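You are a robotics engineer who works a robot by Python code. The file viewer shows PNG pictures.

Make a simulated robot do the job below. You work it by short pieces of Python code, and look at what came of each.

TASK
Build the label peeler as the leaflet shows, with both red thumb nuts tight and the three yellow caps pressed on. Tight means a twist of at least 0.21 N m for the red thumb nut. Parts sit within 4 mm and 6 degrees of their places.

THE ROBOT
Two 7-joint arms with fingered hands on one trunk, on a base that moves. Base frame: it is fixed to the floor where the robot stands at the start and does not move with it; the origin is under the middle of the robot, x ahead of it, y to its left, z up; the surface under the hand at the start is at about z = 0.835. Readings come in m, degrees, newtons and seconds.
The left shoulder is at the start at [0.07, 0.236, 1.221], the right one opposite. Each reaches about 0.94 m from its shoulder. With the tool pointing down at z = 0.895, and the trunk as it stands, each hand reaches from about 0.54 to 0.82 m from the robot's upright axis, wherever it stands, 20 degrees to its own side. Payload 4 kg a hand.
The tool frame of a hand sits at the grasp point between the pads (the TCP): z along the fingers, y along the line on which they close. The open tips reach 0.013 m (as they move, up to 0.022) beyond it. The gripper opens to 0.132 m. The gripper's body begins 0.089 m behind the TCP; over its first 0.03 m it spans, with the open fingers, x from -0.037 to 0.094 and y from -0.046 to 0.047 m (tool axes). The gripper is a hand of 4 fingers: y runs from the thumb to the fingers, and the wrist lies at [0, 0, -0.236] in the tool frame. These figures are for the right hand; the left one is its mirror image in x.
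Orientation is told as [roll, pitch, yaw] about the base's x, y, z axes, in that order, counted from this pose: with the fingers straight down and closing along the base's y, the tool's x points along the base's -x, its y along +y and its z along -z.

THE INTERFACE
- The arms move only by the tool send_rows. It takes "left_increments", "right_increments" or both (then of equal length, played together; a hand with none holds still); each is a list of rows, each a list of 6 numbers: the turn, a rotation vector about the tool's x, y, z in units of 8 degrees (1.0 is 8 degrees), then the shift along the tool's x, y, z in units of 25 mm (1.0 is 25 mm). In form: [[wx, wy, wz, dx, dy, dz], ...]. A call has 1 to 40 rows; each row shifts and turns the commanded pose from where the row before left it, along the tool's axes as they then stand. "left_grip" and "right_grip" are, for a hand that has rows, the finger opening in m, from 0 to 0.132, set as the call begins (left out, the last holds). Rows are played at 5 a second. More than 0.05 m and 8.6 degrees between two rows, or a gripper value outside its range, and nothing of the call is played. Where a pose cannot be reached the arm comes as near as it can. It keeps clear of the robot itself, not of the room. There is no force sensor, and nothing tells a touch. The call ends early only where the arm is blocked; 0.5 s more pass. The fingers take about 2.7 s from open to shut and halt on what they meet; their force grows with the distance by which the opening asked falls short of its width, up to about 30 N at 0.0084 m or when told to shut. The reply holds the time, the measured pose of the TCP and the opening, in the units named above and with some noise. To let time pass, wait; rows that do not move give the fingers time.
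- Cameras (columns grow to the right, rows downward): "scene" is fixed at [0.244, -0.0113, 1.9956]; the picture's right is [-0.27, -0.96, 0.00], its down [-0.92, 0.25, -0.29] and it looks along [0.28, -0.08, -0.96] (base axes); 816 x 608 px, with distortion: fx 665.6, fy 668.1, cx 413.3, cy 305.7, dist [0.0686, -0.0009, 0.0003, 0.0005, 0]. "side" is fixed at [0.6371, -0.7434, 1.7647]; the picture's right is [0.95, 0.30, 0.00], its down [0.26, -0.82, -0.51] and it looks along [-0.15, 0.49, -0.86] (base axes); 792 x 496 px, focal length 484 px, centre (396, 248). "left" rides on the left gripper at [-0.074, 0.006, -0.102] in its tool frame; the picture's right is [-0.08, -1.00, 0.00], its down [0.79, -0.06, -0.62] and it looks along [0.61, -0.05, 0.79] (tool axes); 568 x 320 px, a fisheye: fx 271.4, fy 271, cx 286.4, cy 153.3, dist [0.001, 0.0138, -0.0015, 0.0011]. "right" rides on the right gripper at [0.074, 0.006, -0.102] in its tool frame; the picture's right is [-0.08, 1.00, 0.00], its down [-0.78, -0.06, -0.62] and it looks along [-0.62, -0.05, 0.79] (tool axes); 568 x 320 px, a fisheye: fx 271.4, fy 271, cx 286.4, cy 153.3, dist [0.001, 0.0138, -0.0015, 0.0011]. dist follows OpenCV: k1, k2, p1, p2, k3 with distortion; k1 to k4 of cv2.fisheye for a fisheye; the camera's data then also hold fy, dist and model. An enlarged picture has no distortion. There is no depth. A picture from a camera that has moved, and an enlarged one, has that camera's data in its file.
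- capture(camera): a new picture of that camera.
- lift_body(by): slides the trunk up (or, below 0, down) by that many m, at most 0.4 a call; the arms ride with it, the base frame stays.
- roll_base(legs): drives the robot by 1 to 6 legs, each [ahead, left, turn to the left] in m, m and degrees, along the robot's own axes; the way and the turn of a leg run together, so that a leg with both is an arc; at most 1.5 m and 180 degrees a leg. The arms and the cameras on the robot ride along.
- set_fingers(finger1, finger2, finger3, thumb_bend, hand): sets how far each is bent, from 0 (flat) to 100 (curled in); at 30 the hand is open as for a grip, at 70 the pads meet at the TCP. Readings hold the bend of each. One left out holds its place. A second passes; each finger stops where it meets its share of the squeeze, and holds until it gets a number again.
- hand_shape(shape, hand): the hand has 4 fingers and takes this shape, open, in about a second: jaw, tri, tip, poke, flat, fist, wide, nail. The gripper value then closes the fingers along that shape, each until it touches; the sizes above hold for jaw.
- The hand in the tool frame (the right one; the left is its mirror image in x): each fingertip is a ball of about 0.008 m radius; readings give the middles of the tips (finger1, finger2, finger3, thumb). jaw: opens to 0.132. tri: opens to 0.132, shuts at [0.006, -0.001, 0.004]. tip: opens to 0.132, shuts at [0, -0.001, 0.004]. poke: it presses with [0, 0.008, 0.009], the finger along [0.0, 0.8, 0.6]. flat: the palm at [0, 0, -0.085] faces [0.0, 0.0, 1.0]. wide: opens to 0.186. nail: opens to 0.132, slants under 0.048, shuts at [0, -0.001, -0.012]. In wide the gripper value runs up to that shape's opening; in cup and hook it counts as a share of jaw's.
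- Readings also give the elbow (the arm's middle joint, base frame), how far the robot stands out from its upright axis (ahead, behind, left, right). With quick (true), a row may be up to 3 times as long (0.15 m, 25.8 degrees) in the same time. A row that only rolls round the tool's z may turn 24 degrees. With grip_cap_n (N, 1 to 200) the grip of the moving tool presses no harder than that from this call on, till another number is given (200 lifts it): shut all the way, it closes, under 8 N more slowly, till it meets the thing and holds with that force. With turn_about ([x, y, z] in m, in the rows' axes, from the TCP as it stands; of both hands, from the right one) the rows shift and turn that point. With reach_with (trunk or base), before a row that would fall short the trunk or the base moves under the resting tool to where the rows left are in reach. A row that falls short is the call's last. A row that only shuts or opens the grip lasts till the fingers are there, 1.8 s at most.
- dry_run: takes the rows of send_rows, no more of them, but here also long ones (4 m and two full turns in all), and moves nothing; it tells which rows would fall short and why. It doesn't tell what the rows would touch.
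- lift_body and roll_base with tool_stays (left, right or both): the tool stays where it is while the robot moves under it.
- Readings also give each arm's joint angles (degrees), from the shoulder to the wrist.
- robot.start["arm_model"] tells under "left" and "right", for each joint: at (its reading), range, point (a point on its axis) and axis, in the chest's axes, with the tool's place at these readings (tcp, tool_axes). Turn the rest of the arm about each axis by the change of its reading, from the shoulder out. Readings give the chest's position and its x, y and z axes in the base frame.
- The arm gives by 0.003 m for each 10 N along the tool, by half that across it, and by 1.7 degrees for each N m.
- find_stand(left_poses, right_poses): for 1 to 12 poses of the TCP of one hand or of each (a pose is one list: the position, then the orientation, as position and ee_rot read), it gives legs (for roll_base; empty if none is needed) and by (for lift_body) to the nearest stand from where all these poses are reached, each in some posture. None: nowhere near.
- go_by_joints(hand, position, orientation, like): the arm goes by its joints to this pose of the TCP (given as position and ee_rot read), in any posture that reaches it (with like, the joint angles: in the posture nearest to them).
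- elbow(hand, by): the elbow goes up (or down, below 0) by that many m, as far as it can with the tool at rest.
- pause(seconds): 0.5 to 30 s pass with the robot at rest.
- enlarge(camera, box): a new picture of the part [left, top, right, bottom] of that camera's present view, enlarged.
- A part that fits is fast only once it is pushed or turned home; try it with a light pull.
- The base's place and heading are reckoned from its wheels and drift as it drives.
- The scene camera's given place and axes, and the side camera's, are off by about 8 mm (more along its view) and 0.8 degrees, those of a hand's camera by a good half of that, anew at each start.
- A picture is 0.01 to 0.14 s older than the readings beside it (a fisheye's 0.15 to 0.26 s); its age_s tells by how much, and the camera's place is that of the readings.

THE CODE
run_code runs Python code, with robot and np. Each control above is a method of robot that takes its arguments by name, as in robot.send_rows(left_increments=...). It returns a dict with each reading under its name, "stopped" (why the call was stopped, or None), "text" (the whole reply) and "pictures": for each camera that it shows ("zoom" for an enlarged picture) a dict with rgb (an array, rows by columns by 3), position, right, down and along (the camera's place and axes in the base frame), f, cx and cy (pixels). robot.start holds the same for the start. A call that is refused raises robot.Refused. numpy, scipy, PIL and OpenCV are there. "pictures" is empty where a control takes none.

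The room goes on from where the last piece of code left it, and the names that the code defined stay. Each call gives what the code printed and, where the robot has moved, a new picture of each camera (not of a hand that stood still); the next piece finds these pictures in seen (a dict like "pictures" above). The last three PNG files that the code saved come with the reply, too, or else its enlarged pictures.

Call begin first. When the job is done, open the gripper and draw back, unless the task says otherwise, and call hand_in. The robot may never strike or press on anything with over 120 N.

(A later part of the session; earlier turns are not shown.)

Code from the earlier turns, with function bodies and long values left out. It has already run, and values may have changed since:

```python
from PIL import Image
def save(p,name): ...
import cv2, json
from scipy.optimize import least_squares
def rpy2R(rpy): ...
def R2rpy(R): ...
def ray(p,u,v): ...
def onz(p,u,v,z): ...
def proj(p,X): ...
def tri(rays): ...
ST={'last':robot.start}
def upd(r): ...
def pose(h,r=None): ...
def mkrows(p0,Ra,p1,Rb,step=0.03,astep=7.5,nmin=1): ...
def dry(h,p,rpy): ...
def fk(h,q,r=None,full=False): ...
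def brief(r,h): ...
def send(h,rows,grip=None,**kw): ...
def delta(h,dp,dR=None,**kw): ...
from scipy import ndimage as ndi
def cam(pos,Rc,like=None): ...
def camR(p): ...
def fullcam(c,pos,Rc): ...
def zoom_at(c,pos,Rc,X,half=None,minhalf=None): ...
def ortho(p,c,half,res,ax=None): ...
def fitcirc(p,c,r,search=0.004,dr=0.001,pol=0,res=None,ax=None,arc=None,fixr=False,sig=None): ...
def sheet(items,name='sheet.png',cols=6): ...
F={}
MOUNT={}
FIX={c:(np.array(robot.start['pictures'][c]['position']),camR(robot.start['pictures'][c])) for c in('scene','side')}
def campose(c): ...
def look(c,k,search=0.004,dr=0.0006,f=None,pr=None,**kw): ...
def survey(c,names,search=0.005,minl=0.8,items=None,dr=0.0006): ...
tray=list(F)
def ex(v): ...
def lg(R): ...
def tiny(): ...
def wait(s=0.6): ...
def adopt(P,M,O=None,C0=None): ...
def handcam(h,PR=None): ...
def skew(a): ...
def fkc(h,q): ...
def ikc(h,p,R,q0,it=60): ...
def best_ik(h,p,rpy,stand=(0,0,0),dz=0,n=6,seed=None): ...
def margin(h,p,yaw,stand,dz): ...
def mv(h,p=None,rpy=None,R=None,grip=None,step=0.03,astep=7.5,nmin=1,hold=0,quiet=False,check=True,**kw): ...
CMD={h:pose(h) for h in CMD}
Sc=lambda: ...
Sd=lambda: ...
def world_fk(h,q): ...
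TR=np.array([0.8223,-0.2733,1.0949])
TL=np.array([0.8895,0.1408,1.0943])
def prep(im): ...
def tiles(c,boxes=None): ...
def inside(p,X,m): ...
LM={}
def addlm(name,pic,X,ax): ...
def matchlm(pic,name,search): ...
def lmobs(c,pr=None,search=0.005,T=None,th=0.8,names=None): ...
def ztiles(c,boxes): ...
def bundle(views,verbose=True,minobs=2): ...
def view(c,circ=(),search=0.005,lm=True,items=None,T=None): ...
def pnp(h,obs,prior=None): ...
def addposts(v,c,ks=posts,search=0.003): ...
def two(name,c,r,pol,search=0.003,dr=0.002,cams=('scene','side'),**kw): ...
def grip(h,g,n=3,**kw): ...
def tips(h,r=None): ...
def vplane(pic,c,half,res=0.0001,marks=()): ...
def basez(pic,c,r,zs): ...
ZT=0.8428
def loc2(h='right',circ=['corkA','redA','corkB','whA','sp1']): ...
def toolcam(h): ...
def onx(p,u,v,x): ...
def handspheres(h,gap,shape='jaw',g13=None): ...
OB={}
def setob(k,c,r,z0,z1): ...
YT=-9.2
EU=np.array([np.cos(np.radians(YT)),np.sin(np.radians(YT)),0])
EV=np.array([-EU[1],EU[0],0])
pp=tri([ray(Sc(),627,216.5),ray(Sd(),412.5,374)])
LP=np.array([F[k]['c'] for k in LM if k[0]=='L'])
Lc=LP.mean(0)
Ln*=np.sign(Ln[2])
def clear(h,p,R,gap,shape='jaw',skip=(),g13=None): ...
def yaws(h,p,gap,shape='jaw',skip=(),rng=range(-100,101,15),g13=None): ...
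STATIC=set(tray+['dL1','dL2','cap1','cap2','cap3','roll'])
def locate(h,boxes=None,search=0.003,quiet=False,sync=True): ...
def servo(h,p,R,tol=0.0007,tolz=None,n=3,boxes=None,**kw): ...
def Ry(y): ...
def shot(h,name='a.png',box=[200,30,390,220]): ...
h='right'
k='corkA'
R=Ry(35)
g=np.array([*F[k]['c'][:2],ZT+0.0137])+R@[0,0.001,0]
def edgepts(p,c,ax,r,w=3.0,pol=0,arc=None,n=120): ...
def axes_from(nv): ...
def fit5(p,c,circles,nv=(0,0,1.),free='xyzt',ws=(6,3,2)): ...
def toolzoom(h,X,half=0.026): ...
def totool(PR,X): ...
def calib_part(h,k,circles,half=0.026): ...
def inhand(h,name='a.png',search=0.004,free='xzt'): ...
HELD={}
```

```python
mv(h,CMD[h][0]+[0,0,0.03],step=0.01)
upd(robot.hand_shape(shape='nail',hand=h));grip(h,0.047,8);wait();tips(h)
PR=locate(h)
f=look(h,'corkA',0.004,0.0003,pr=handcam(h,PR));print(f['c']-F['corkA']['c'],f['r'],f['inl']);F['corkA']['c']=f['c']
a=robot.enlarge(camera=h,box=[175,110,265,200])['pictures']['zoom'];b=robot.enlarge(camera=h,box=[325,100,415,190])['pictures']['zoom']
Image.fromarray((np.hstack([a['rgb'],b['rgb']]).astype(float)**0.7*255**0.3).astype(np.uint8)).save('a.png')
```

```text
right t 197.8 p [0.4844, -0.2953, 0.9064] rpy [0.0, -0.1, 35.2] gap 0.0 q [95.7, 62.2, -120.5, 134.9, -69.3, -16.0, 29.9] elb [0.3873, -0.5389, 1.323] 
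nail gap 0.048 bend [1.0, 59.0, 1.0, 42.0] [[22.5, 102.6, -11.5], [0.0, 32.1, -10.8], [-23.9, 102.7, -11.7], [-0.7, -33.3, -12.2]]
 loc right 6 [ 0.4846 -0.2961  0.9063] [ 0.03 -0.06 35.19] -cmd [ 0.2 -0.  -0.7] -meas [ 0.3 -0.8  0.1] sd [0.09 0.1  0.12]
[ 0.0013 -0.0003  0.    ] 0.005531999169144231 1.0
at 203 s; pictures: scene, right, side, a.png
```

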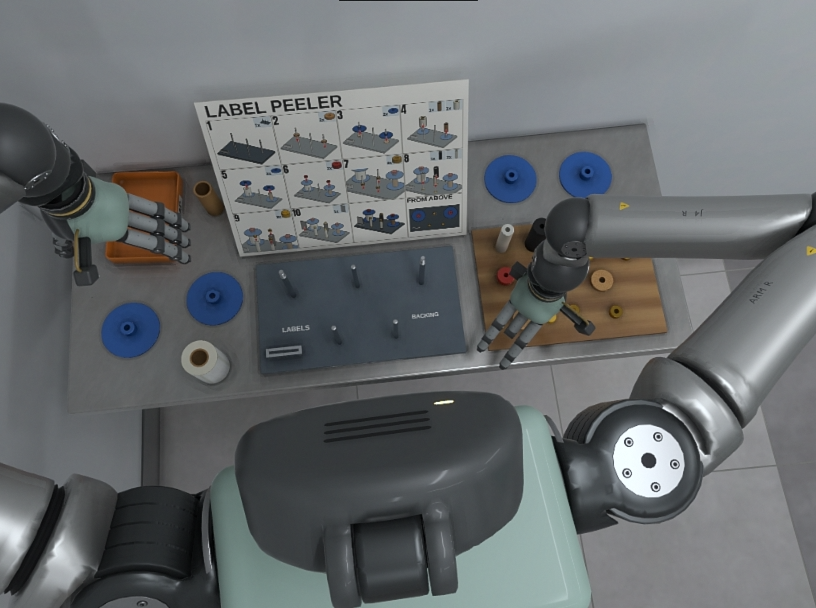

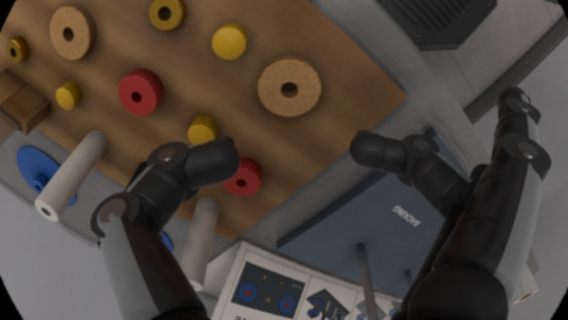

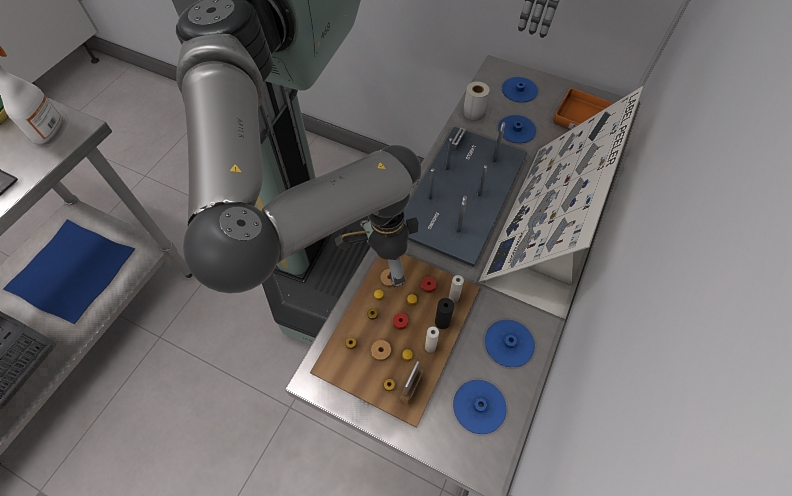

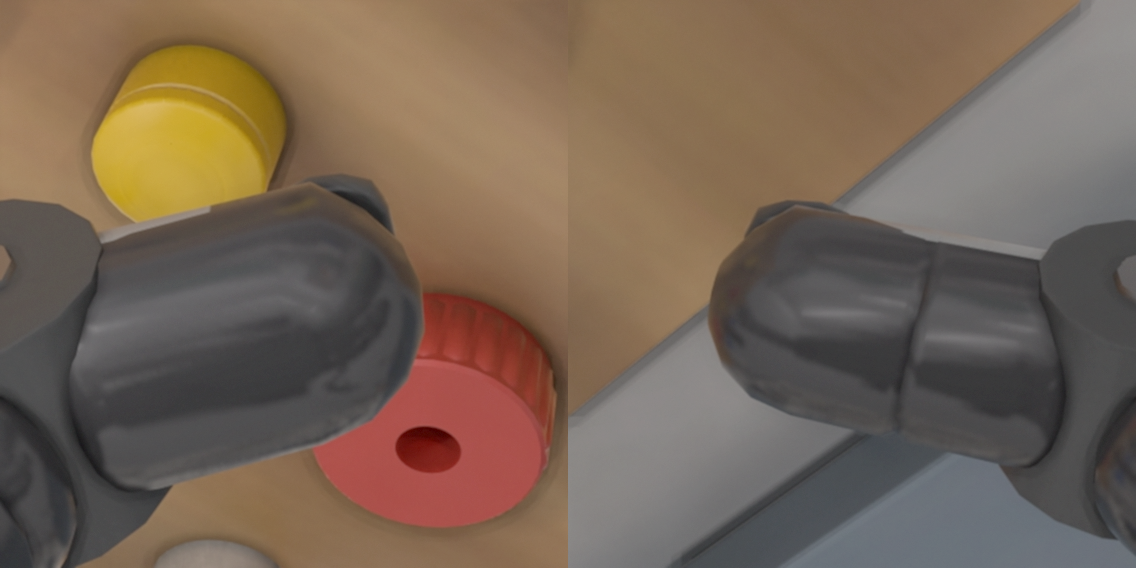

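```python
k='corkA';STATIC.add(k);g=np.array([*F[k]['c'][:2],ZT-0.001])+R@[0,0.0007,0]
servo(h,g+[0,0,0.014],R,step=0.01,n=2)
for dz in(0.002,-0.001,-0.003):
    mv(h,g+[0,0,dz],R=R,step=0.006,quiet=True);wait();PR=locate(h,sync=False);tips(h)
calib_part(h,k,[(0.0055,0,1),(0.020,0.001,0,(120,240))])
shot(h)
```

```text
loc right 4 [ 0.4867 -0.2963  0.8569] [ 0.02  0.03 34.72] -cmd [0.6 0.5 1.1] -meas [0.8 0.2 0.1] sd [0.07 0.05 0.11]
 loc right 4 [ 0.4866 -0.2962  0.8563] [ 0.07  0.07 35.21] -cmd [0.5 0.6 0.5] -meas [0.8 0.2 0.2] sd [0.07 0.04 0.11]
 loc right 3 [ 0.4851 -0.297   0.8432] [ 0.02  0.1  35.2 ] -cmd [-1.1 -0.2 -0.6] -meas [-0.4  0.2 -0.6] sd [0.08 0.04 0.11]
nail gap 0.048 bend [1.0, 59.0, 1.0, 42.0] [[22.5, 102.6, -11.5], [0.0, 32.1, -10.8], [-23.9, 102.7, -11.7], [-0.7, -33.3, -12.2]]
 loc right 3 [ 0.4848 -0.2975  0.8402] [ 0.12  0.11 35.17] -cmd [-1.3 -0.7 -0.6] -meas [-0.2 -0.7 -0.4] sd [0.07 0.04 0.1 ]
nail gap 0.0486 bend [1.0, 59.0, 1.0, 42.0] [[22.5, 102.6, -11.5], [-0.4, 30.5, -11.8], [-23.9, 102.7, -11.7], [-0.7, -33.3, -12.2]]
 loc right 3 [ 0.4848 -0.2975  0.8398] [ 0.11  0.19 35.17] -cmd [-1.3 -0.6  1. ] -meas [-0.1 -1.1 -0.8] sd [0.07 0.04 0.11]
nail gap 0.0479 bend [1.0, 60.0, 1.0, 42.0] [[22.5, 102.6, -11.5], [-0.4, 30.5, -11.8], [-23.9, 102.7, -11.7], [0.0, -33.6, -12.5]]
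before [ -1.36  -0.9  -11.93] [ 5.5581 20.0818] 0.9083333333333333
at 210 s; pictures: scene, right, side, a.png
```

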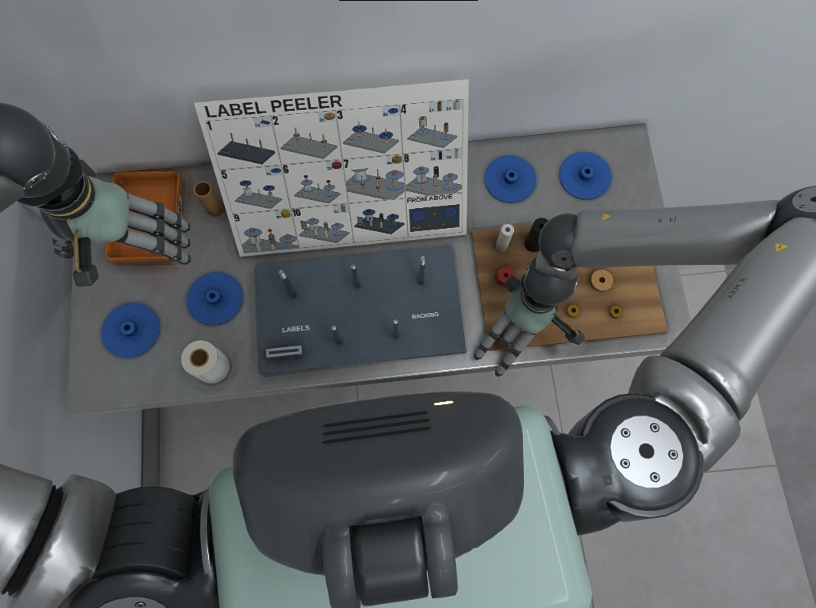

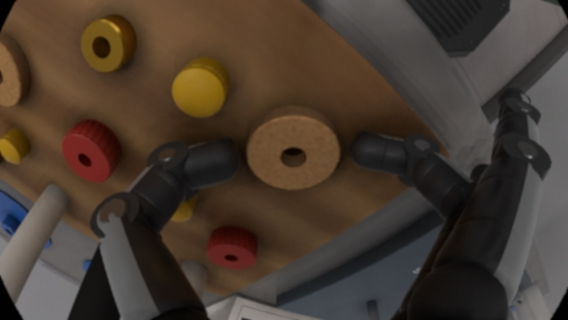

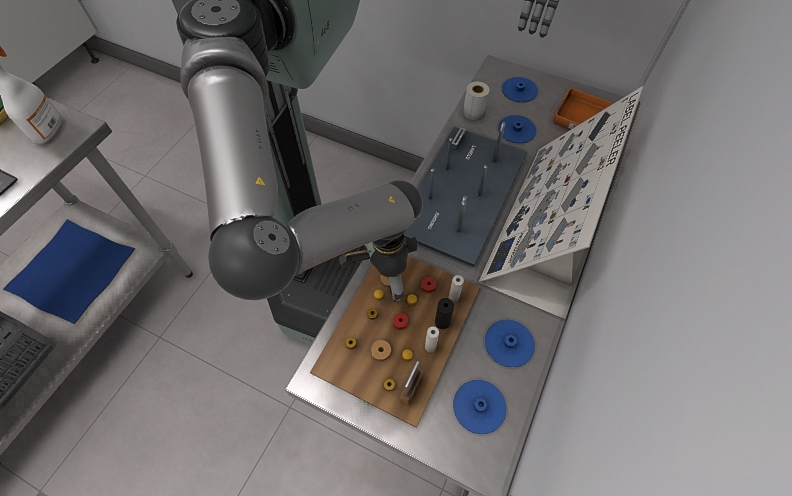

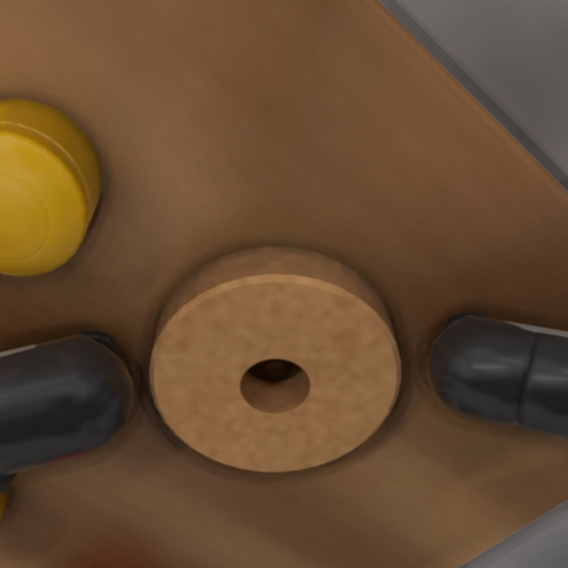

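```python
c=CMD[h][0]+R@[-0.0014,0,0]
mv(h,c+[0,0,0.002],quiet=True);mv(h,c,quiet=True);wait();inhand(h)
STATIC.discard(k)
r=grip(h,0.0,1,grip_cap_n=5);wait(1.0);tips(h);inhand(h,'b.png')
mv(h,CMD[h][0]+[0,0,0.008],step=0.008);wait(1);tips(h);f=inhand(h)
```

```text
inhand corkA [ -0.06  -0.37 -10.94] tilt [-0.25  0.01] inl 0.95 moved [1.3  0.53 0.99]
nail gap 0.0352 bend [15.0, 65.0, 13.0, 46.0] [[23.6, 89.9, -2.8], [-0.2, 23.9, -12.2], [-22.7, 91.3, -2.8], [-0.2, -27.2, -13.5]]
 inhand corkA [  1.06  -1.46 -12.49] tilt [-0.24  0.21] inl 0.95 moved [ 1.12 -1.09 -1.55]
right t 214.5 p [0.4877, -0.2961, 0.8448] rpy [-0.1, -0.2, 34.8] gap 0.0344 q [86.6, 59.3, -123.2, 127.1, -60.5, -22.5, 23.6] elb [0.3991, -0.5322, 1.2912] 
nail gap 0.0344 bend [22.0, 65.0, 21.0, 45.0] [[22.9, 82.0, 1.8], [-0.5, 24.3, -10.9], [-23.3, 84.5, 1.2], [0.8, -28.2, -13.4]]
 inhand corkA [  1.08  -1.72 -11.91] tilt [-0.3   0.43] inl 0.93 moved [ 0.02 -0.26  0.58]
at 216 s; pictures: scene, right, side, b.png, a.png
```

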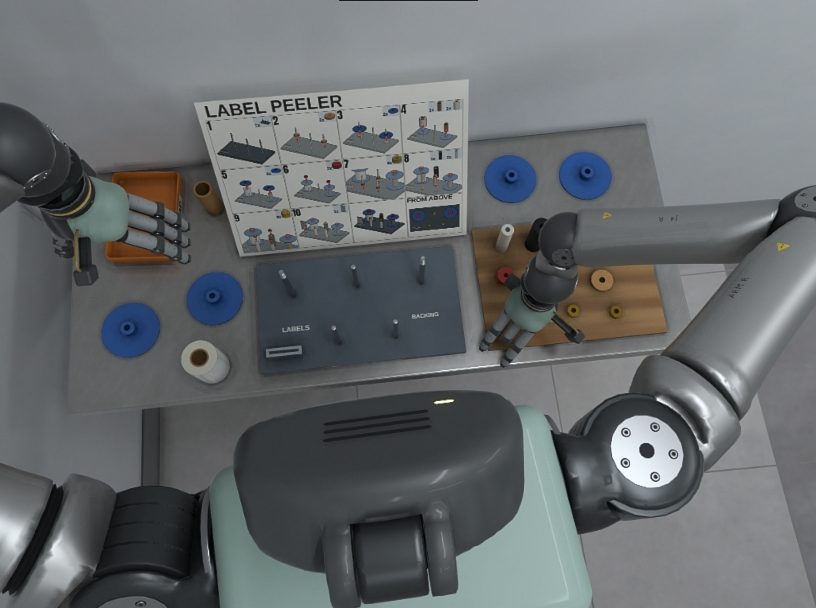

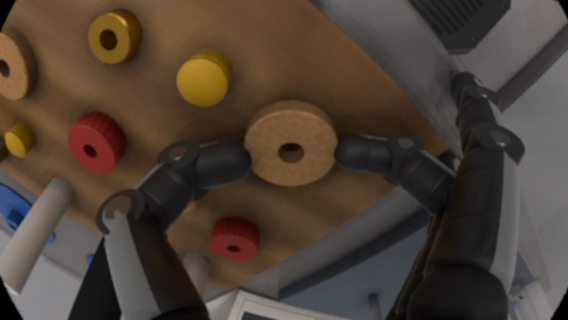

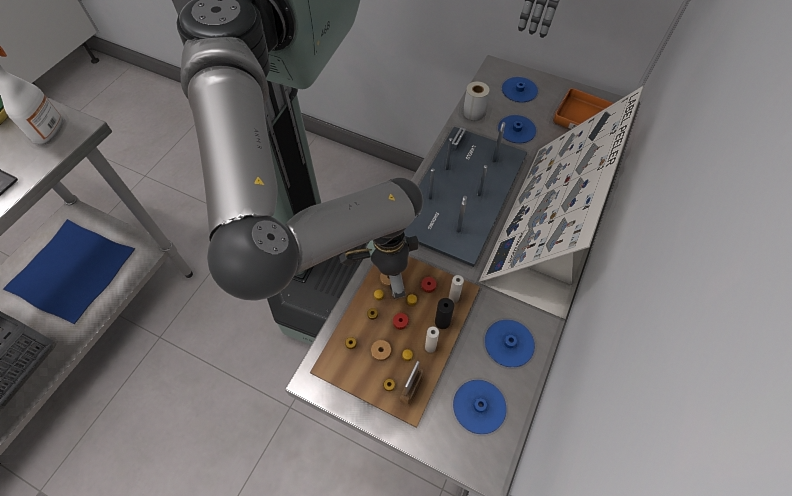

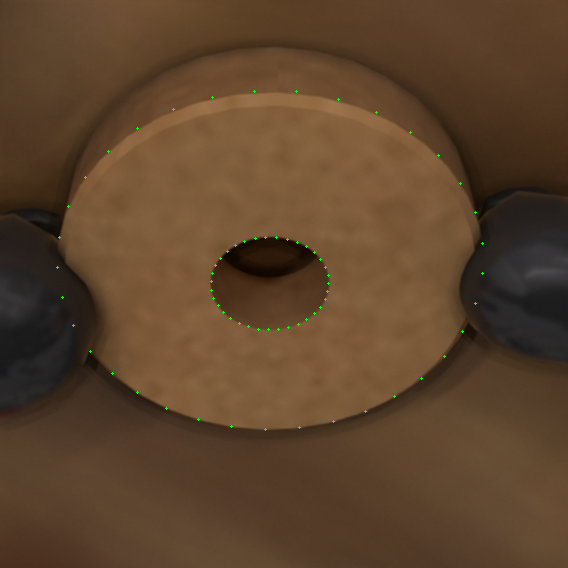

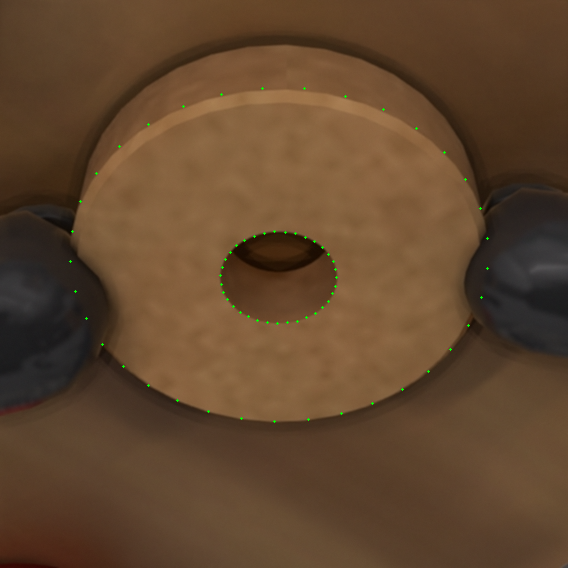

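```python
mv(h,CMD[h][0]+[0,0,0.016],step=0.008);wait(2);tips(h);f=inhand(h)
wait(3);tips(h);f=inhand(h)
print(ST['last']['text'])
```

```text
right t 216.4 p [0.4875, -0.2965, 0.862] rpy [-0.1, -0.2, 34.9] gap 0.0344 q [89.8, 59.9, -123.8, 129.0, -62.3, -21.0, 25.3] elb [0.3995, -0.5364, 1.3059] 
nail gap 0.0344 bend [22.0, 65.0, 22.0, 45.0] [[22.9, 82.0, 1.8], [-0.5, 24.3, -10.9], [-23.3, 83.1, 2.1], [0.8, -28.2, -13.4]]
 inhand corkA [  1.1   -1.73 -11.94] tilt [-0.27  0.48] inl 0.90 moved [ 0.02 -0.01 -0.03]
nail gap 0.0344 bend [22.0, 65.0, 22.0, 45.0] [[22.9, 82.0, 1.8], [-0.5, 24.3, -10.9], [-23.3, 83.1, 2.1], [0.8, -28.2, -13.4]]
 inhand corkA [  1.12  -1.73 -11.96] tilt [-0.27  0.46] inl 0.90 moved [ 0.02  0.   -0.02]
t: 221.4
left_position: [0.6588, 0.2612, 1.1529]
left_ee_rot: [0.1, 0.0, 170.2]
left_finger_gap: 0.132
left_shape: jaw
left_bend: [30.0, 30.0, 30.0, 30.0]
left_fingertips: [[-0.0225, 0.0736, 0.0052], [-0.0001, 0.0739, 0.0054], [0.0232, 0.0739, 0.0054], [0.0001, -0.0757, 0.0044]]
left_joint angles: [141.0, 47.2, -131.6, 115.7, -75.1, 28.6, 54.1]
left_elbow: [0.4435, 0.4597, 1.5067]
right_position: [0.4876, -0.2961, 0.8624]
right_ee_rot: [-0.1, -0.2, 34.9]
right_finger_gap: 0.0344
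right_shape: nail
right_bend: [22.0, 65.0, 22.0, 45.0]
right_fingertips: [[0.0229, 0.082, 0.0018], [-0.0005, 0.0243, -0.0109], [-0.0233, 0.0831, 0.0021], [0.0008, -0.0282, -0.0134]]
right_joint angles: [89.8, 59.8, -123.7, 129.1, -62.3, -21.0, 25.4]
right_elbow: [0.3991, -0.5326, 1.3044]
trunk travel left (down, up): [-0.8, 0.14]
robot x, y, heading: [0.1675, 0.0077, -4.1]
stands out: [0.525, 0.288, 0.557, 0.6]
chest position: [0.1708, 0.0052, 1.3231]
chest axes: [[0.9976, -0.0695, -0.0029], [0.0695, 0.9976, 0.0001], [0.0029, -0.0003, 1.0]]
at 221 s; pictures: scene, right, side, a.png
```

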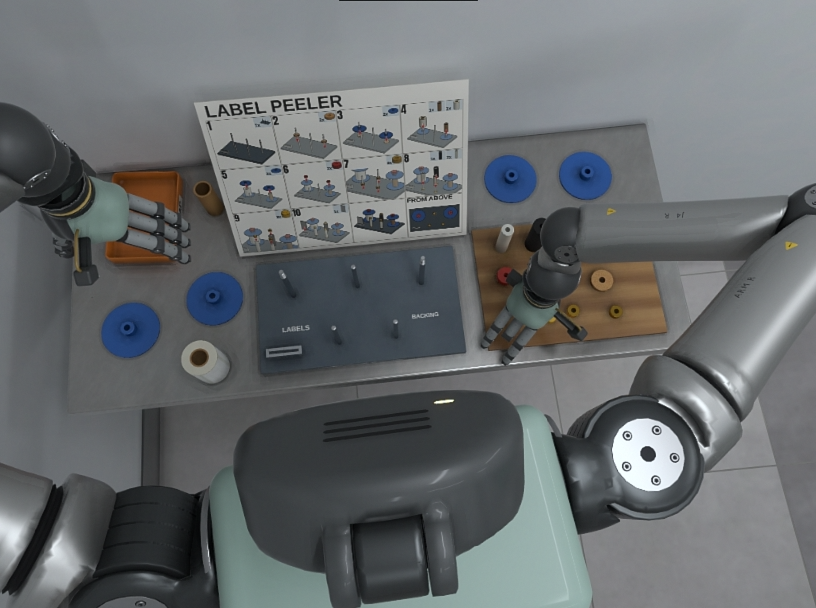

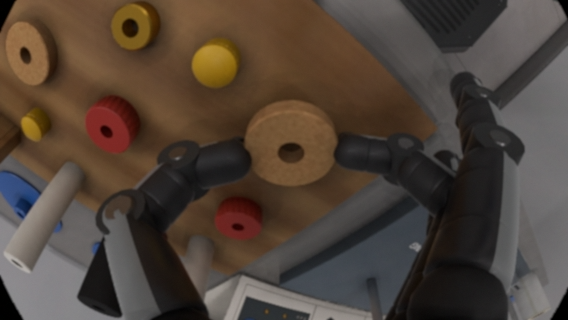

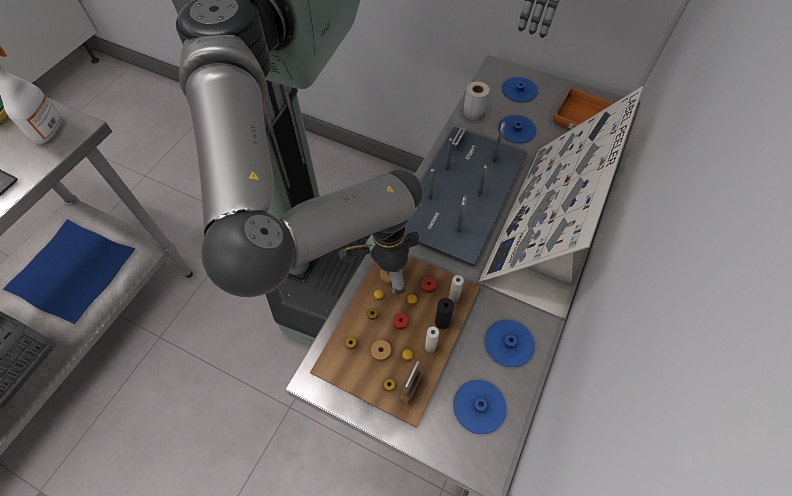

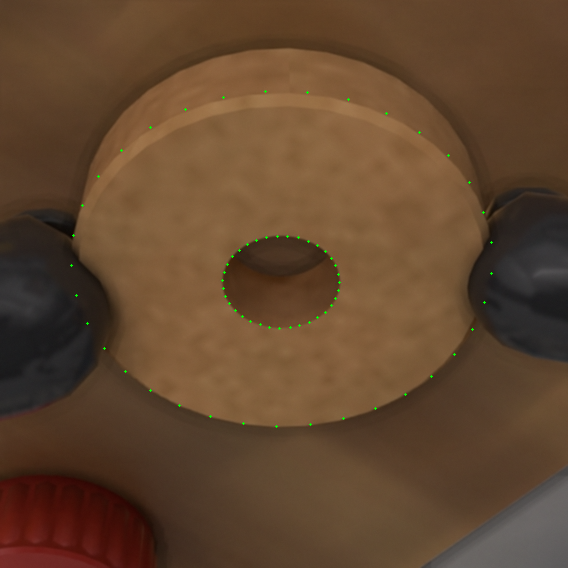

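```python
_hs=handspheres
def handspheres(h,gap,shape='jaw',g13=None):
    S_=[]
    def chain(x,pts,rs):
        for (a,b,ra,rb) in zip(pts[:-1],pts[1:],rs[:-1],rs[1:]):
            for s in np.linspace(0,1,5): S_.append([x,a[0]+(b[0]-a[0])*s,a[1]+(b[1]-a[1])*s,ra+(rb-ra)*s])
    if shape=='jaw': return _hs(h,gap,shape,g13)
    for x in(0.023,-0.023):
        chain(x,[(0.083,0.002),(0.076,-0.021),(0.058,-0.052),(0.032,-0.09)],[0.008,0.012,0.013,0.013])
        chain(x,[(0.103,-0.012),(0.092,-0.026),(0.064,-0.056),(0.032,-0.09)],[0.008,0.012,0.013,0.013])
    B=_hs(h,gap,'tip')
    if shape=='nail':
        t=gap/2+0.008;B=B[30:]
        chain(0,[(t,-0.011),(t+0.021,-0.018),(0.055+0.35*(t-0.018),-0.048),(0.032,-0.09)],[0.008,0.011,0.013,0.013])
        chain(0,[(-t-0.002,-0.012),(-t-0.022,-0.019),(-0.057-0.35*(t-0.018),-0.049),(-0.032,-0.09)],[0.0095,0.012,0.013,0.013])
    return np.vstack([B,S_])
del OB['corkA']
for k in('PL','PR'): print(k);yaws(h,[*F[k]['c'][:2],0.90],0.05,'nail',skip=[k],rng=range(-55,70,15))
BOXP=[[130,0,330,170],[130,150,400,320],[300,0,500,170]]
def partworld(h,PR=None,depth=0.0):
    PR=PR or ST[h];Hd=HELD[h];return PR[0]+PR[1]@(Hd['c']+depth*Hd['n'])
def levelR(h,yaw):
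    """tool orientation that makes the held part's axis vertical"""
    n=HELD[h]['n'];v=np.cross(n,[0,0,1.]);return Ry(yaw)@ex(v)
def put(h,xy,zbot,thick,R,**kw):
    Hd=HELD[h];return np.array([xy[0],xy[1],zbot])-R@(Hd['c']+thick*Hd['n'])
def align(h,post,zbot,thick,R,tol=0.0005,n=5,boxes=None,ih=True,tolz=0.0012,**kw):
    xy=F[post]['c'][:2] if isinstance(post,str) else post
    for i in range(n):
        mv(h,put(h,xy,zbot,thick,R),R=R,quiet=True,**kw);wait();PR=locate(h,boxes or BOXP,quiet=(i>0))
        if ih and i==0: inhand(h)
        e=partworld(h,PR,thick)-[xy[0],xy[1],zbot];print('  err',(e*1000).round(2))
        if np.linalg.norm(e[:2])<tol and abs(e[2])<tolz: return True
    return False
mv(h,CMD[h][0]+[0,0,0.14],step=0.02)
R=Ry(-10)
mv(h,put(h,F['PL']['c'],1.01,0.009,R),R=R,step=0.025,astep=5)
align(h,'PL',0.995,0.009,R,n=1)
align(h,'PL',0.9825,0.009,R,step=0.01)
```

```text
PL
[(-55, 25.6, 'leaflet'), (-40, 40.7, 'leaflet'), (-25, 42.2, 'PM'), (-10, 36.0, 'PM'), (5, 38.5, 'PM'), (20, 44.2, 'P1'), (35, 41.5, 'P1'), (50, 47.7, 'P1'), (65, 46.7, 'PM')]
PR
[(-55, 25.6, 'leaflet'), (-40, 16.9, 'PM'), (-25, -2.3, 'PM'), (-10, 11.0, 'PM'), (5, 0.5, 'PM'), (20, 17.0, 'P2'), (35, -4.9, 'P2'), (50, 10.7, 'P2'), (65, -6.6, 'P2')]
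right t 223.6 p [0.4856, -0.298, 1.0015] rpy [-0.2, -0.2, 34.9] gap 0.0343 q [113.8, 64.5, -119.1, 142.7, -77.5, -0.1, 37.0] elb [0.364, -0.547, 1.3791] 
right t 227.6 p [0.6372, 0.0881, 1.0058] rpy [0.5, -0.2, -10.1] gap 0.0332 q [104.7, -7.7, -107.3, 86.1, -71.3, 15.3, 100.2] elb [0.559, -0.181, 1.3942] 
 loc right 11 [0.6367 0.0888 0.9909] [ 0.16 -0.2  -9.99] -cmd [-1.1 -0.  -1.1] -meas [-0.   0.8  0. ] sd [0.13 0.14 0.15]
 inhand corkA [  1.08  -2.22 -11.31] tilt [0.22 2.54] inl 0.82 moved [-0.04 -0.49  0.65]
  err [-1.15 -0.21 -1.79]
 loc right 11 [0.6378 0.0888 0.9795] [ -0.34   0.01 -10.09] -cmd [-0.  -0.3 -0.6] -meas [-0.4  0.7  0. ] sd [0.13 0.13 0.15]
 inhand corkA [  1.11  -2.22 -11.33] tilt [0.23 2.52] inl 0.86 moved [ 0.03 -0.   -0.02]
  err [-0.05 -0.27 -0.6 ]
at 231 s; pictures: scene, right, side, a.png
```

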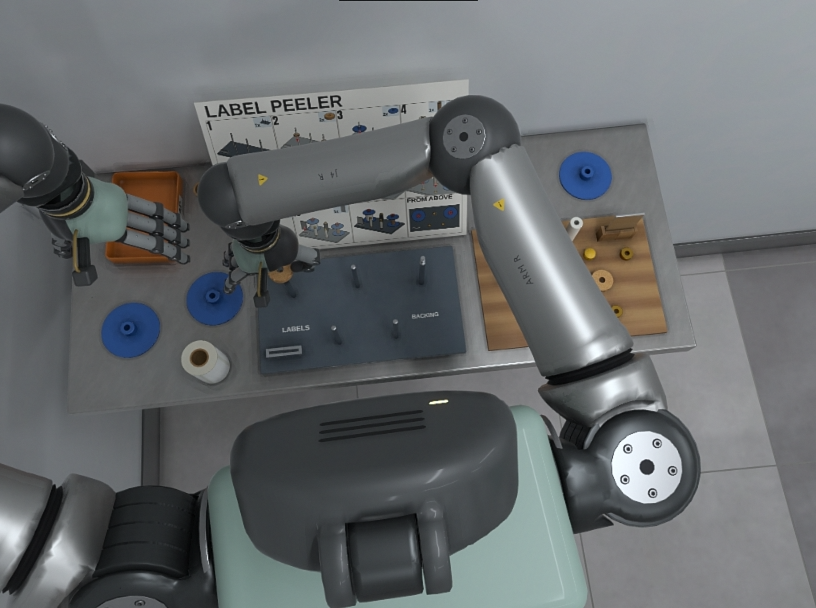

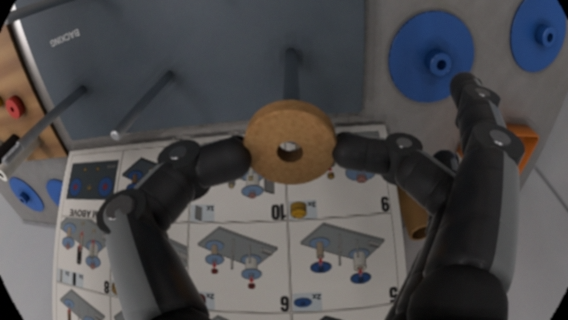

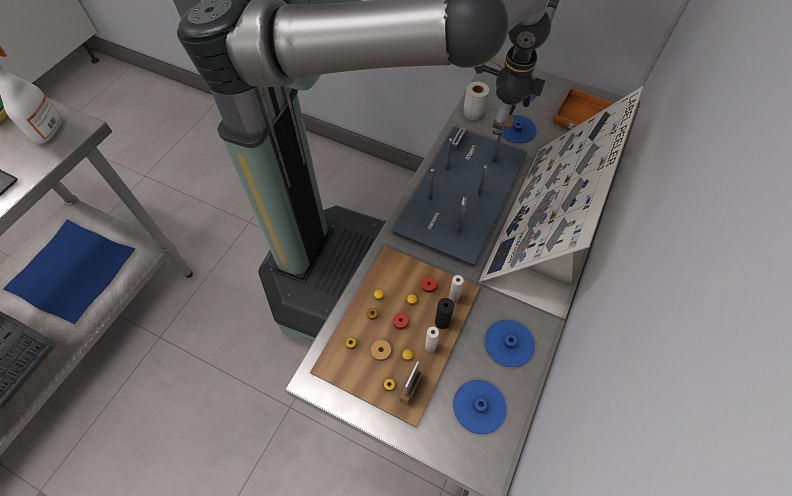

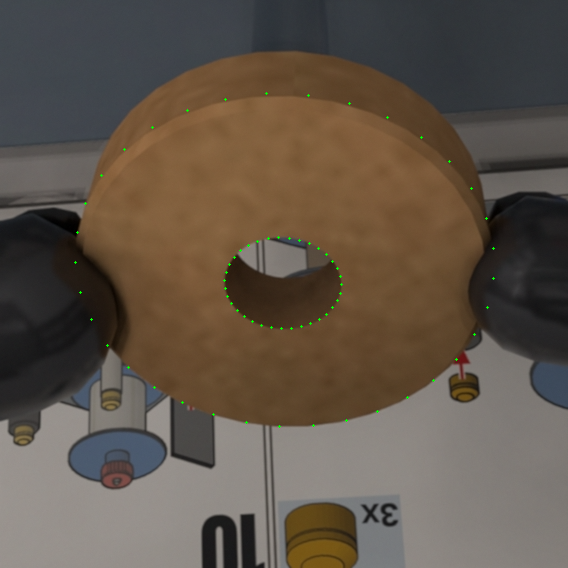

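```python
def lower(h,post,zs,thick,R,step=0.008,maxshift=0.0015,boxes=None,ih=True):
    xy=F[post]['c'][:2] if isinstance(post,str) else post
    for z in zs:
        c0=HELD[h]['c'].copy();tg=put(h,xy,z,thick,R)
        mv(h,tg,R=R,step=step,quiet=True);wait();PR=locate(h,boxes or BOXP)
        if ih: inhand(h)
        e=partworld(h,PR,thick)-[xy[0],xy[1],z];print('  at',z,'err',(e*1000).round(2),'gap',ST['last'][h+'_finger_gap'])
        if abs(HELD[h]['c'][2]-c0[2])>maxshift or e[2]>0.003: print('  HALT');return False
    return True
ok=lower(h,'PL',[0.967,0.950],0.009,R)
```

```text
loc right 13 [0.6386 0.0886 0.9652] [  0.13   0.02 -10.06] -cmd [ 0.7 -0.4  0.6] -meas [-0.7  0.1 -0.4] sd [0.11 0.12 0.14]
 inhand corkA [  1.06  -2.23 -11.25] tilt [0.16 2.55] inl 0.87 moved [-0.05 -0.01  0.08]
  at 0.967 err [ 0.8  -0.42  0.48] gap 0.0329
 loc right 11 [0.6375 0.0892 0.9478] [  0.12   0.01 -10.07] -cmd [-0.3  0.1  0. ] -meas [ 0.4 -0.5 -0.1] sd [0.12 0.15 0.21]
 inhand corkA [  1.04  -1.69 -11.38] tilt [0.32 1.04] inl 0.67 moved [-0.02  0.54 -0.13]
  at 0.95 err [-0.29  0.4   0.16] gap 0.0329
at 234 s; pictures: scene, right, side, a.png
```

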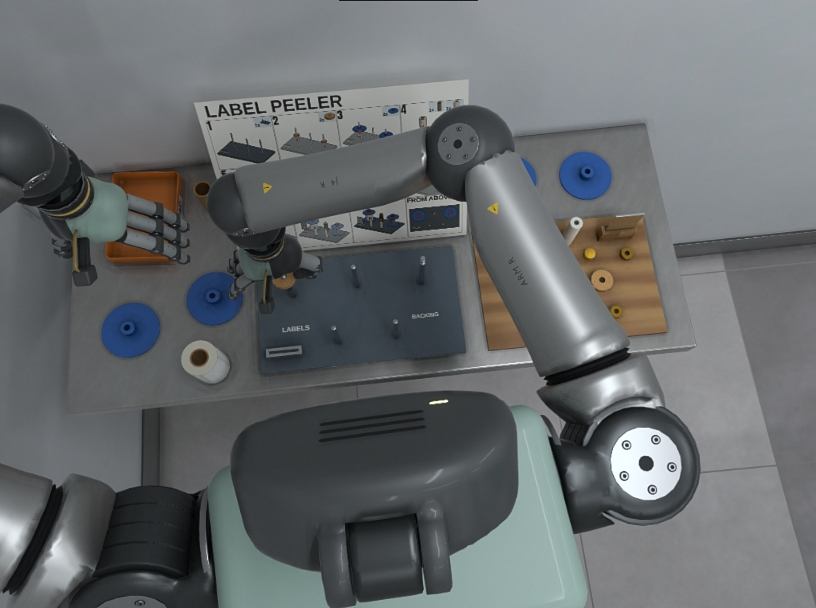

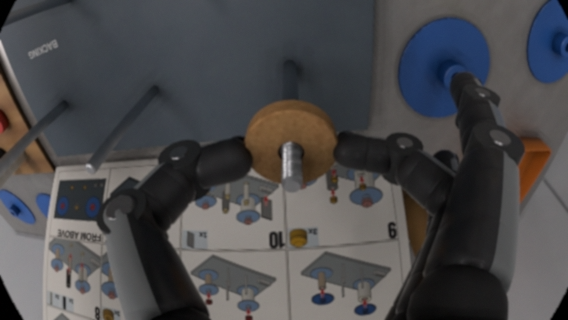

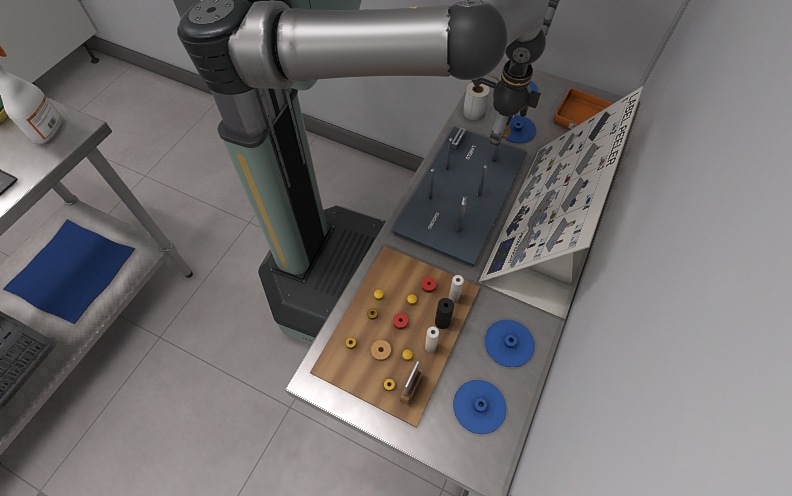

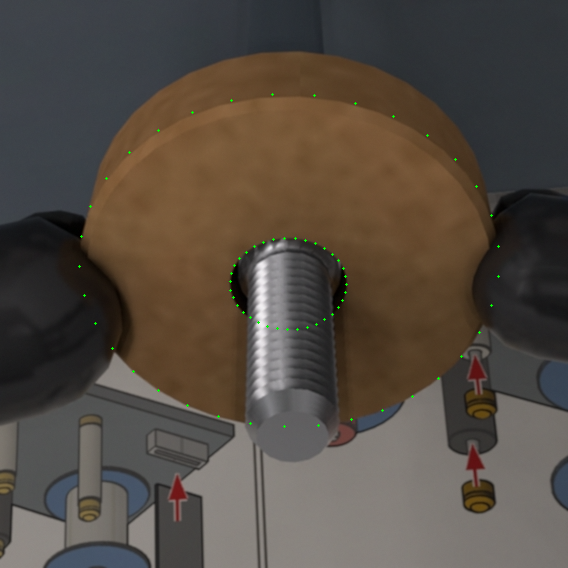

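```python
ok=lower(h,'PL',[0.928,0.905],0.009,R,ih=False)
grip(h,0.047,5);wait();shot(h,'b.png')
mv(h,[*CMD[h][0][:2],1.01],step=0.015);wait()
PR=locate(h,BOXP)
z=zoom_at(h,*handcam(h,PR),[*F['PL']['c'][:2],0.86],half=0.03);save(z,'a.png')
f=fit5(z,[*F['PL']['c'][:2],0.8607],[(0.020,-0.001,0)],(0,0,1.),free='xzt');print(f['c'],f['n'],f['inl'])
```

```text
loc right 7 [0.6372 0.0887 0.9264] [  0.14   0.   -10.04] -cmd [-0.6 -0.1  0.8] -meas [-0.5 -0.2 -0. ] sd [0.15 0.2  0.22]
  at 0.928 err [-0.59 -0.1   0.77] gap 0.0333
 loc right 3 [0.6384 0.0894 0.9015] [ -0.38   0.09 -10.03] -cmd [ 0.6  0.6 -1.2] -meas [-0.4 -0.2  0.5] sd [0.19 0.2  0.23]
  at 0.905 err [ 0.63  0.66 -1.14] gap 0.0333
right t 242.0 p [0.6374, 0.0875, 1.0113] rpy [-0.4, 0.1, -10.0] gap 0.0489 q [106.1, -8.5, -108.2, 85.5, -70.9, 17.4, 100.4] elb [0.5536, -0.1791, 1.4043] 
 loc right 18 [0.637  0.0879 1.0117] [ -0.44   0.09 -10.04] -cmd [-1.4 -1.5  1.7] -meas [-0.1  0.4  0.4] sd [0.14 0.12 0.14]
[0.6368 0.0879 0.8605] [ 0.0085 -0.001   1.    ] 0.9
at 243 s; pictures: scene, right, side, b.png, a.png
```

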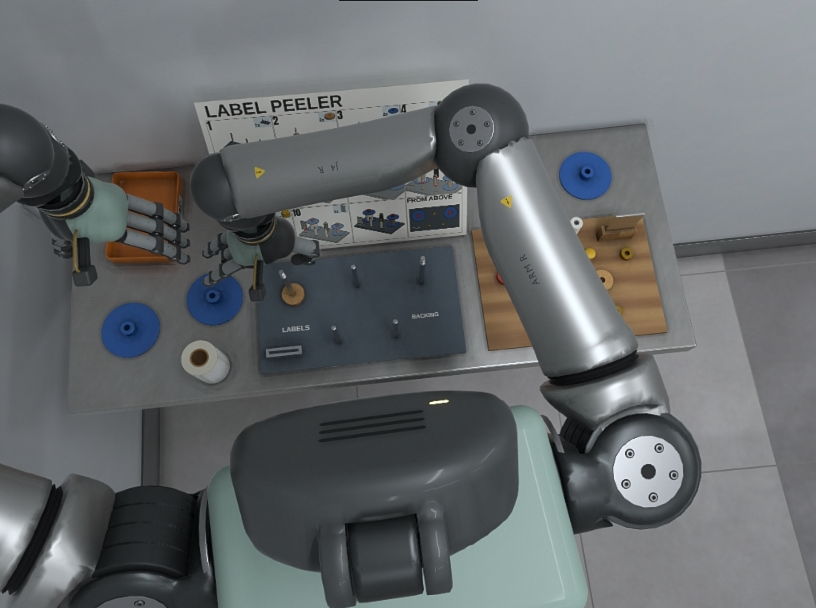

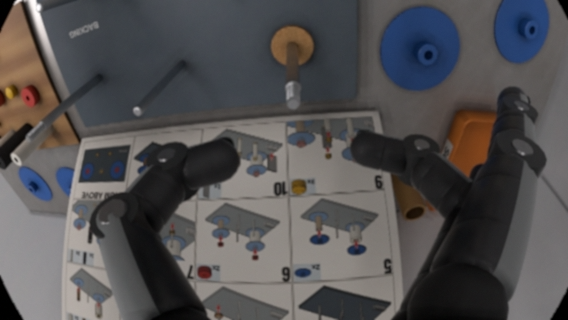

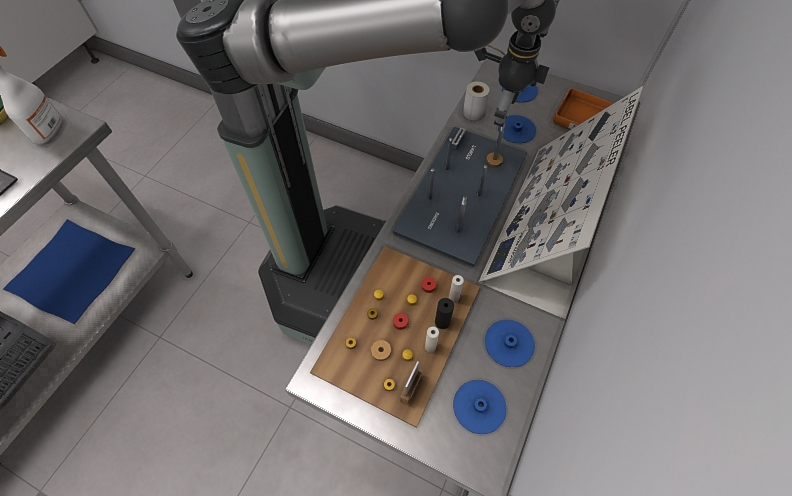

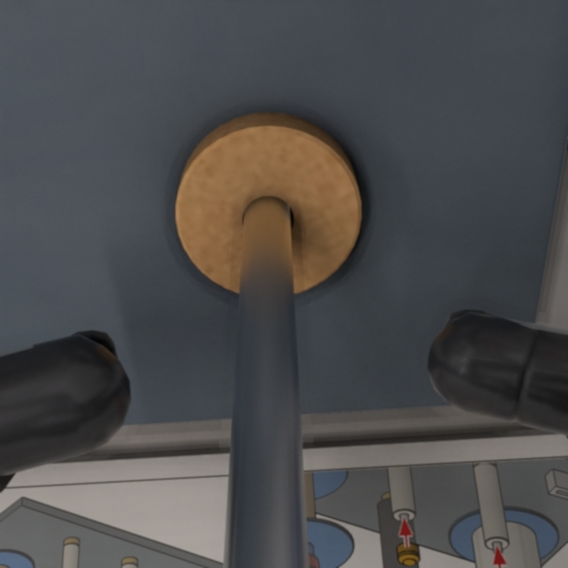

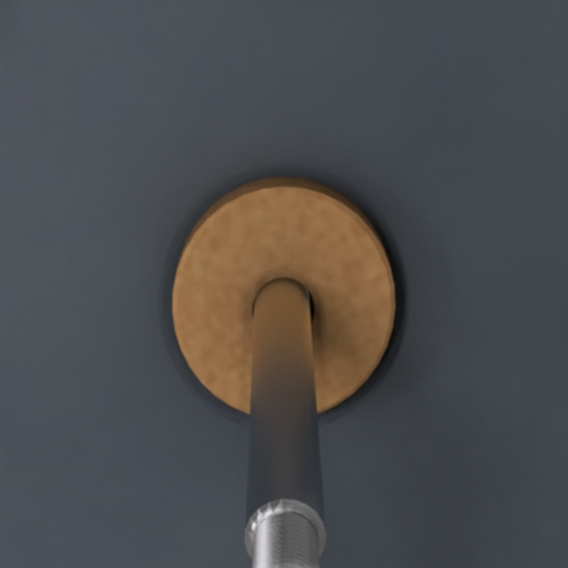

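```python
setob('corkA',F['PL']['c'],0.02,0.85,0.861)
for k,gp in(('corkB',0.047),('sp1',0.031),('sp2',0.031),('sp3',0.031)):
    print(k);o=[(y,clear(h,np.array([*F[k]['c'][:2],ZT-0.003]),Ry(y),gp,'nail',[k])) for y in range(-120,230,10)];print([(y,float(a),b) for y,(a,b) in o if a>0])
```

```text
corkB
[(120, 0.5, 'sp2'), (130, 6.6, 'peel1'), (140, 2.5, 'peel2')]
sp1
[(-50, 0.6, 'cap2'), (30, 1.0, 'cap1'), (40, 5.2, 'corkB'), (50, 9.0, 'corkB'), (60, 3.2, 'redB'), (120, 2.8, 'redB'), (130, 2.1, 'sp2')]
sp2
[(20, 5.5, 'sp1'), (30, 17.8, 'sp1'), (40, 19.3, 'corkB'), (50, 12.0, 'corkB'), (60, 4.6, 'corkB'), (130, 6.6, 'corkB'), (140, 14.1, 'corkB'), (150, 10.9, 'sp1'), (160, 8.2, 'sp1'), (170, 8.6, 'sp1'), (180, 12.2, 'sp1'), (190, 17.9, 'sp1'), (200, 24.9, 'sp1'), (210, 13.3, 'sp3')]
sp3
[(170, 0.3, 'cap3'), (180, 0.8, 'peel0')]
at 243 s; pictures: none, as the robot has not moved
```

```python
ZP1=zoom_at('scene',*FIX['scene'],[0.596,-0.506,0.89],half=0.04);save(ZP1,'a.png')
ZP2=zoom_at('side',*FIX['side'],[0.596,-0.506,0.89],half=0.04);save(ZP2,'b.png')
```

```text
at 243 s; pictures: a.png, b.png
```

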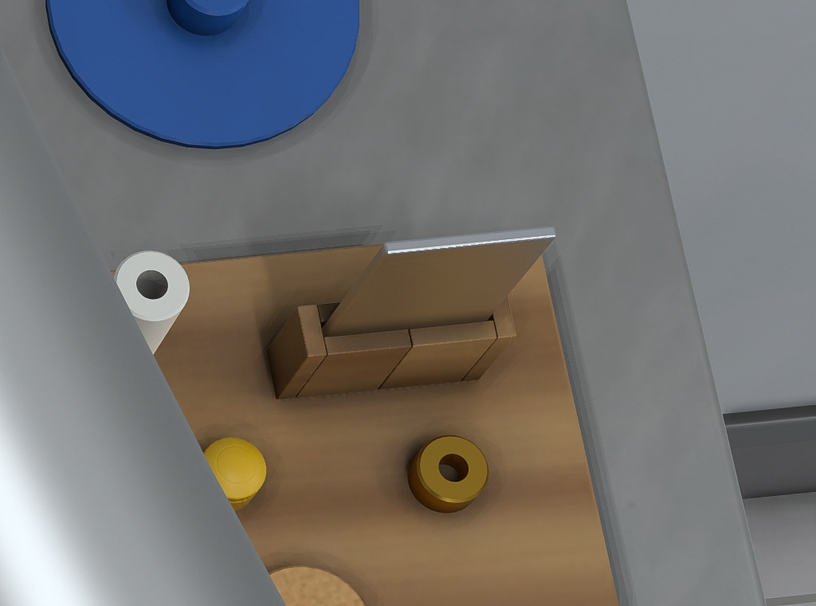

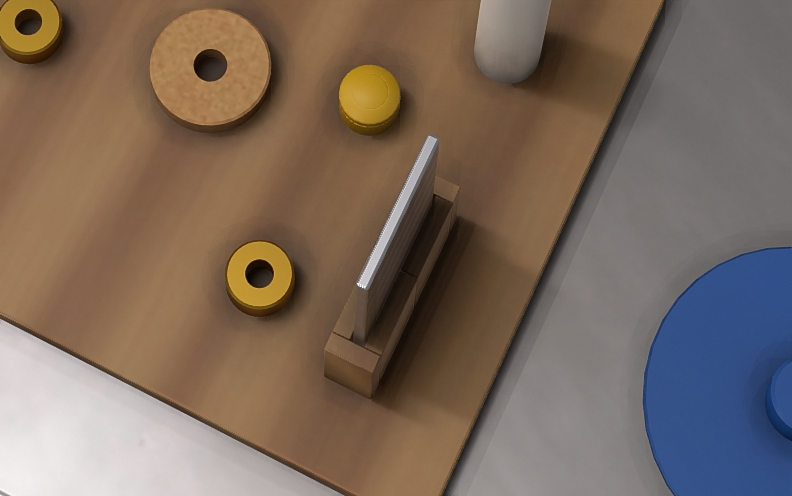

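```python
A=tri([ray(ZP1,386,247.5),ray(ZP2,433.5,137.5)]);B=tri([ray(ZP1,554.5,232.5),ray(ZP2,362,286)]);print(A,B,np.linalg.norm(A[0]-B[0]))
print('holder FR',tri([ray(ZP1,516,334),ray(ZP2,324.5,351)]),'BL',tri([ray(ZP1,298,307),ray(ZP2,460,186)]))
PA,PB=A[0],B[0]
for i,s in enumerate(np.linspace(0,1,11)): setob(f'peel{i}',PA+(PB-PA)*s,0.003,0.83,PA[2]); setob(f'hold{i}',PA+(PB-PA)*s,0.011,0.83,0.875)
k='corkB'
for y in range(120,142,3): print(y,min(clear(h,np.array([*F[k]['c'][:2],ZT-0.003+dz]),Ry(y),0.047,'nail',[k]) for dz in(0,0.02,0.05)))
```

```text
(array([ 0.5994, -0.4848,  0.9368]), [0.0, 0.0]) (array([ 0.5913, -0.5329,  0.9371]), [0.0003, 0.0003]) 0.048774804392565506
holder FR (array([ 0.5827, -0.5393,  0.8769]), [0.0001, 0.0001]) BL (array([ 0.6083, -0.4786,  0.8774]), [0.0002, 0.0002])
120 (np.float64(0.5), 'sp2')
123 (np.float64(2.4), 'sp2')
126 (np.float64(4.6), 'sp2')
129 (np.float64(3.9), 'peel8')
132 (np.float64(1.3), 'peel8')
135 (np.float64(-0.9), 'peel7')
138 (np.float64(-2.9), 'peel6')
141 (np.float64(-4.7), 'peel6')
at 243 s; pictures: none, as the robot has not moved
```

```python
R=Ry(128);g=np.array([*F[k]['c'][:2],ZT-0.0035])+R@[0,0.001,0]
mv(h,[0.56,-0.25,1.03],R=Ry(20))
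mv(h,[g[0],g[1],0.99],R=R)
servo(h,g+[0,0,0.05],R,step=0.02,n=1)
servo(h,g+[0,0,0.02],R,step=0.01,n=1)
z=zoom_at('scene',*FIX['scene'],[0.56,-0.5,0.90],half=0.08);save(z,'a.png')
z=zoom_at('side',*FIX['side'],[0.54,-0.48,0.90],half=0.08);save(z,'b.png')
```

```text
right t 245.5 p [0.562, -0.2519, 1.0288] rpy [0.3, -0.4, 20.1] gap 0.0489 q [118.6, 49.1, -120.8, 130.3, -71.2, 8.3, 53.6] elb [0.4285, -0.4953, 1.4264] 
right t 249.1 p [0.5205, -0.4587, 0.986] rpy [-0.3, -0.1, 127.9] gap 0.0489 q [127.0, 82.5, -134.5, 120.3, -80.7, 0.0, -95.9] elb [0.2637, -0.5793, 1.3456] 
 loc right 3 [ 0.5209 -0.458   0.8845] [ -0.35  -0.13 128.  ] -cmd [ 3.5 -1.4 -4.8] -meas [ 0.3 -1.7  0.2] sd [0.07 0.08 0.09]
 loc right 3 [ 0.5161 -0.4573  0.8591] [  0.04   0.05 128.03] -cmd [-1.2 -0.6 -0.2] -meas [-0.2 -1.6 -0.2] sd [0.07 0.08 0.13]
at 254 s; pictures: scene, right, side, a.png, b.png
```

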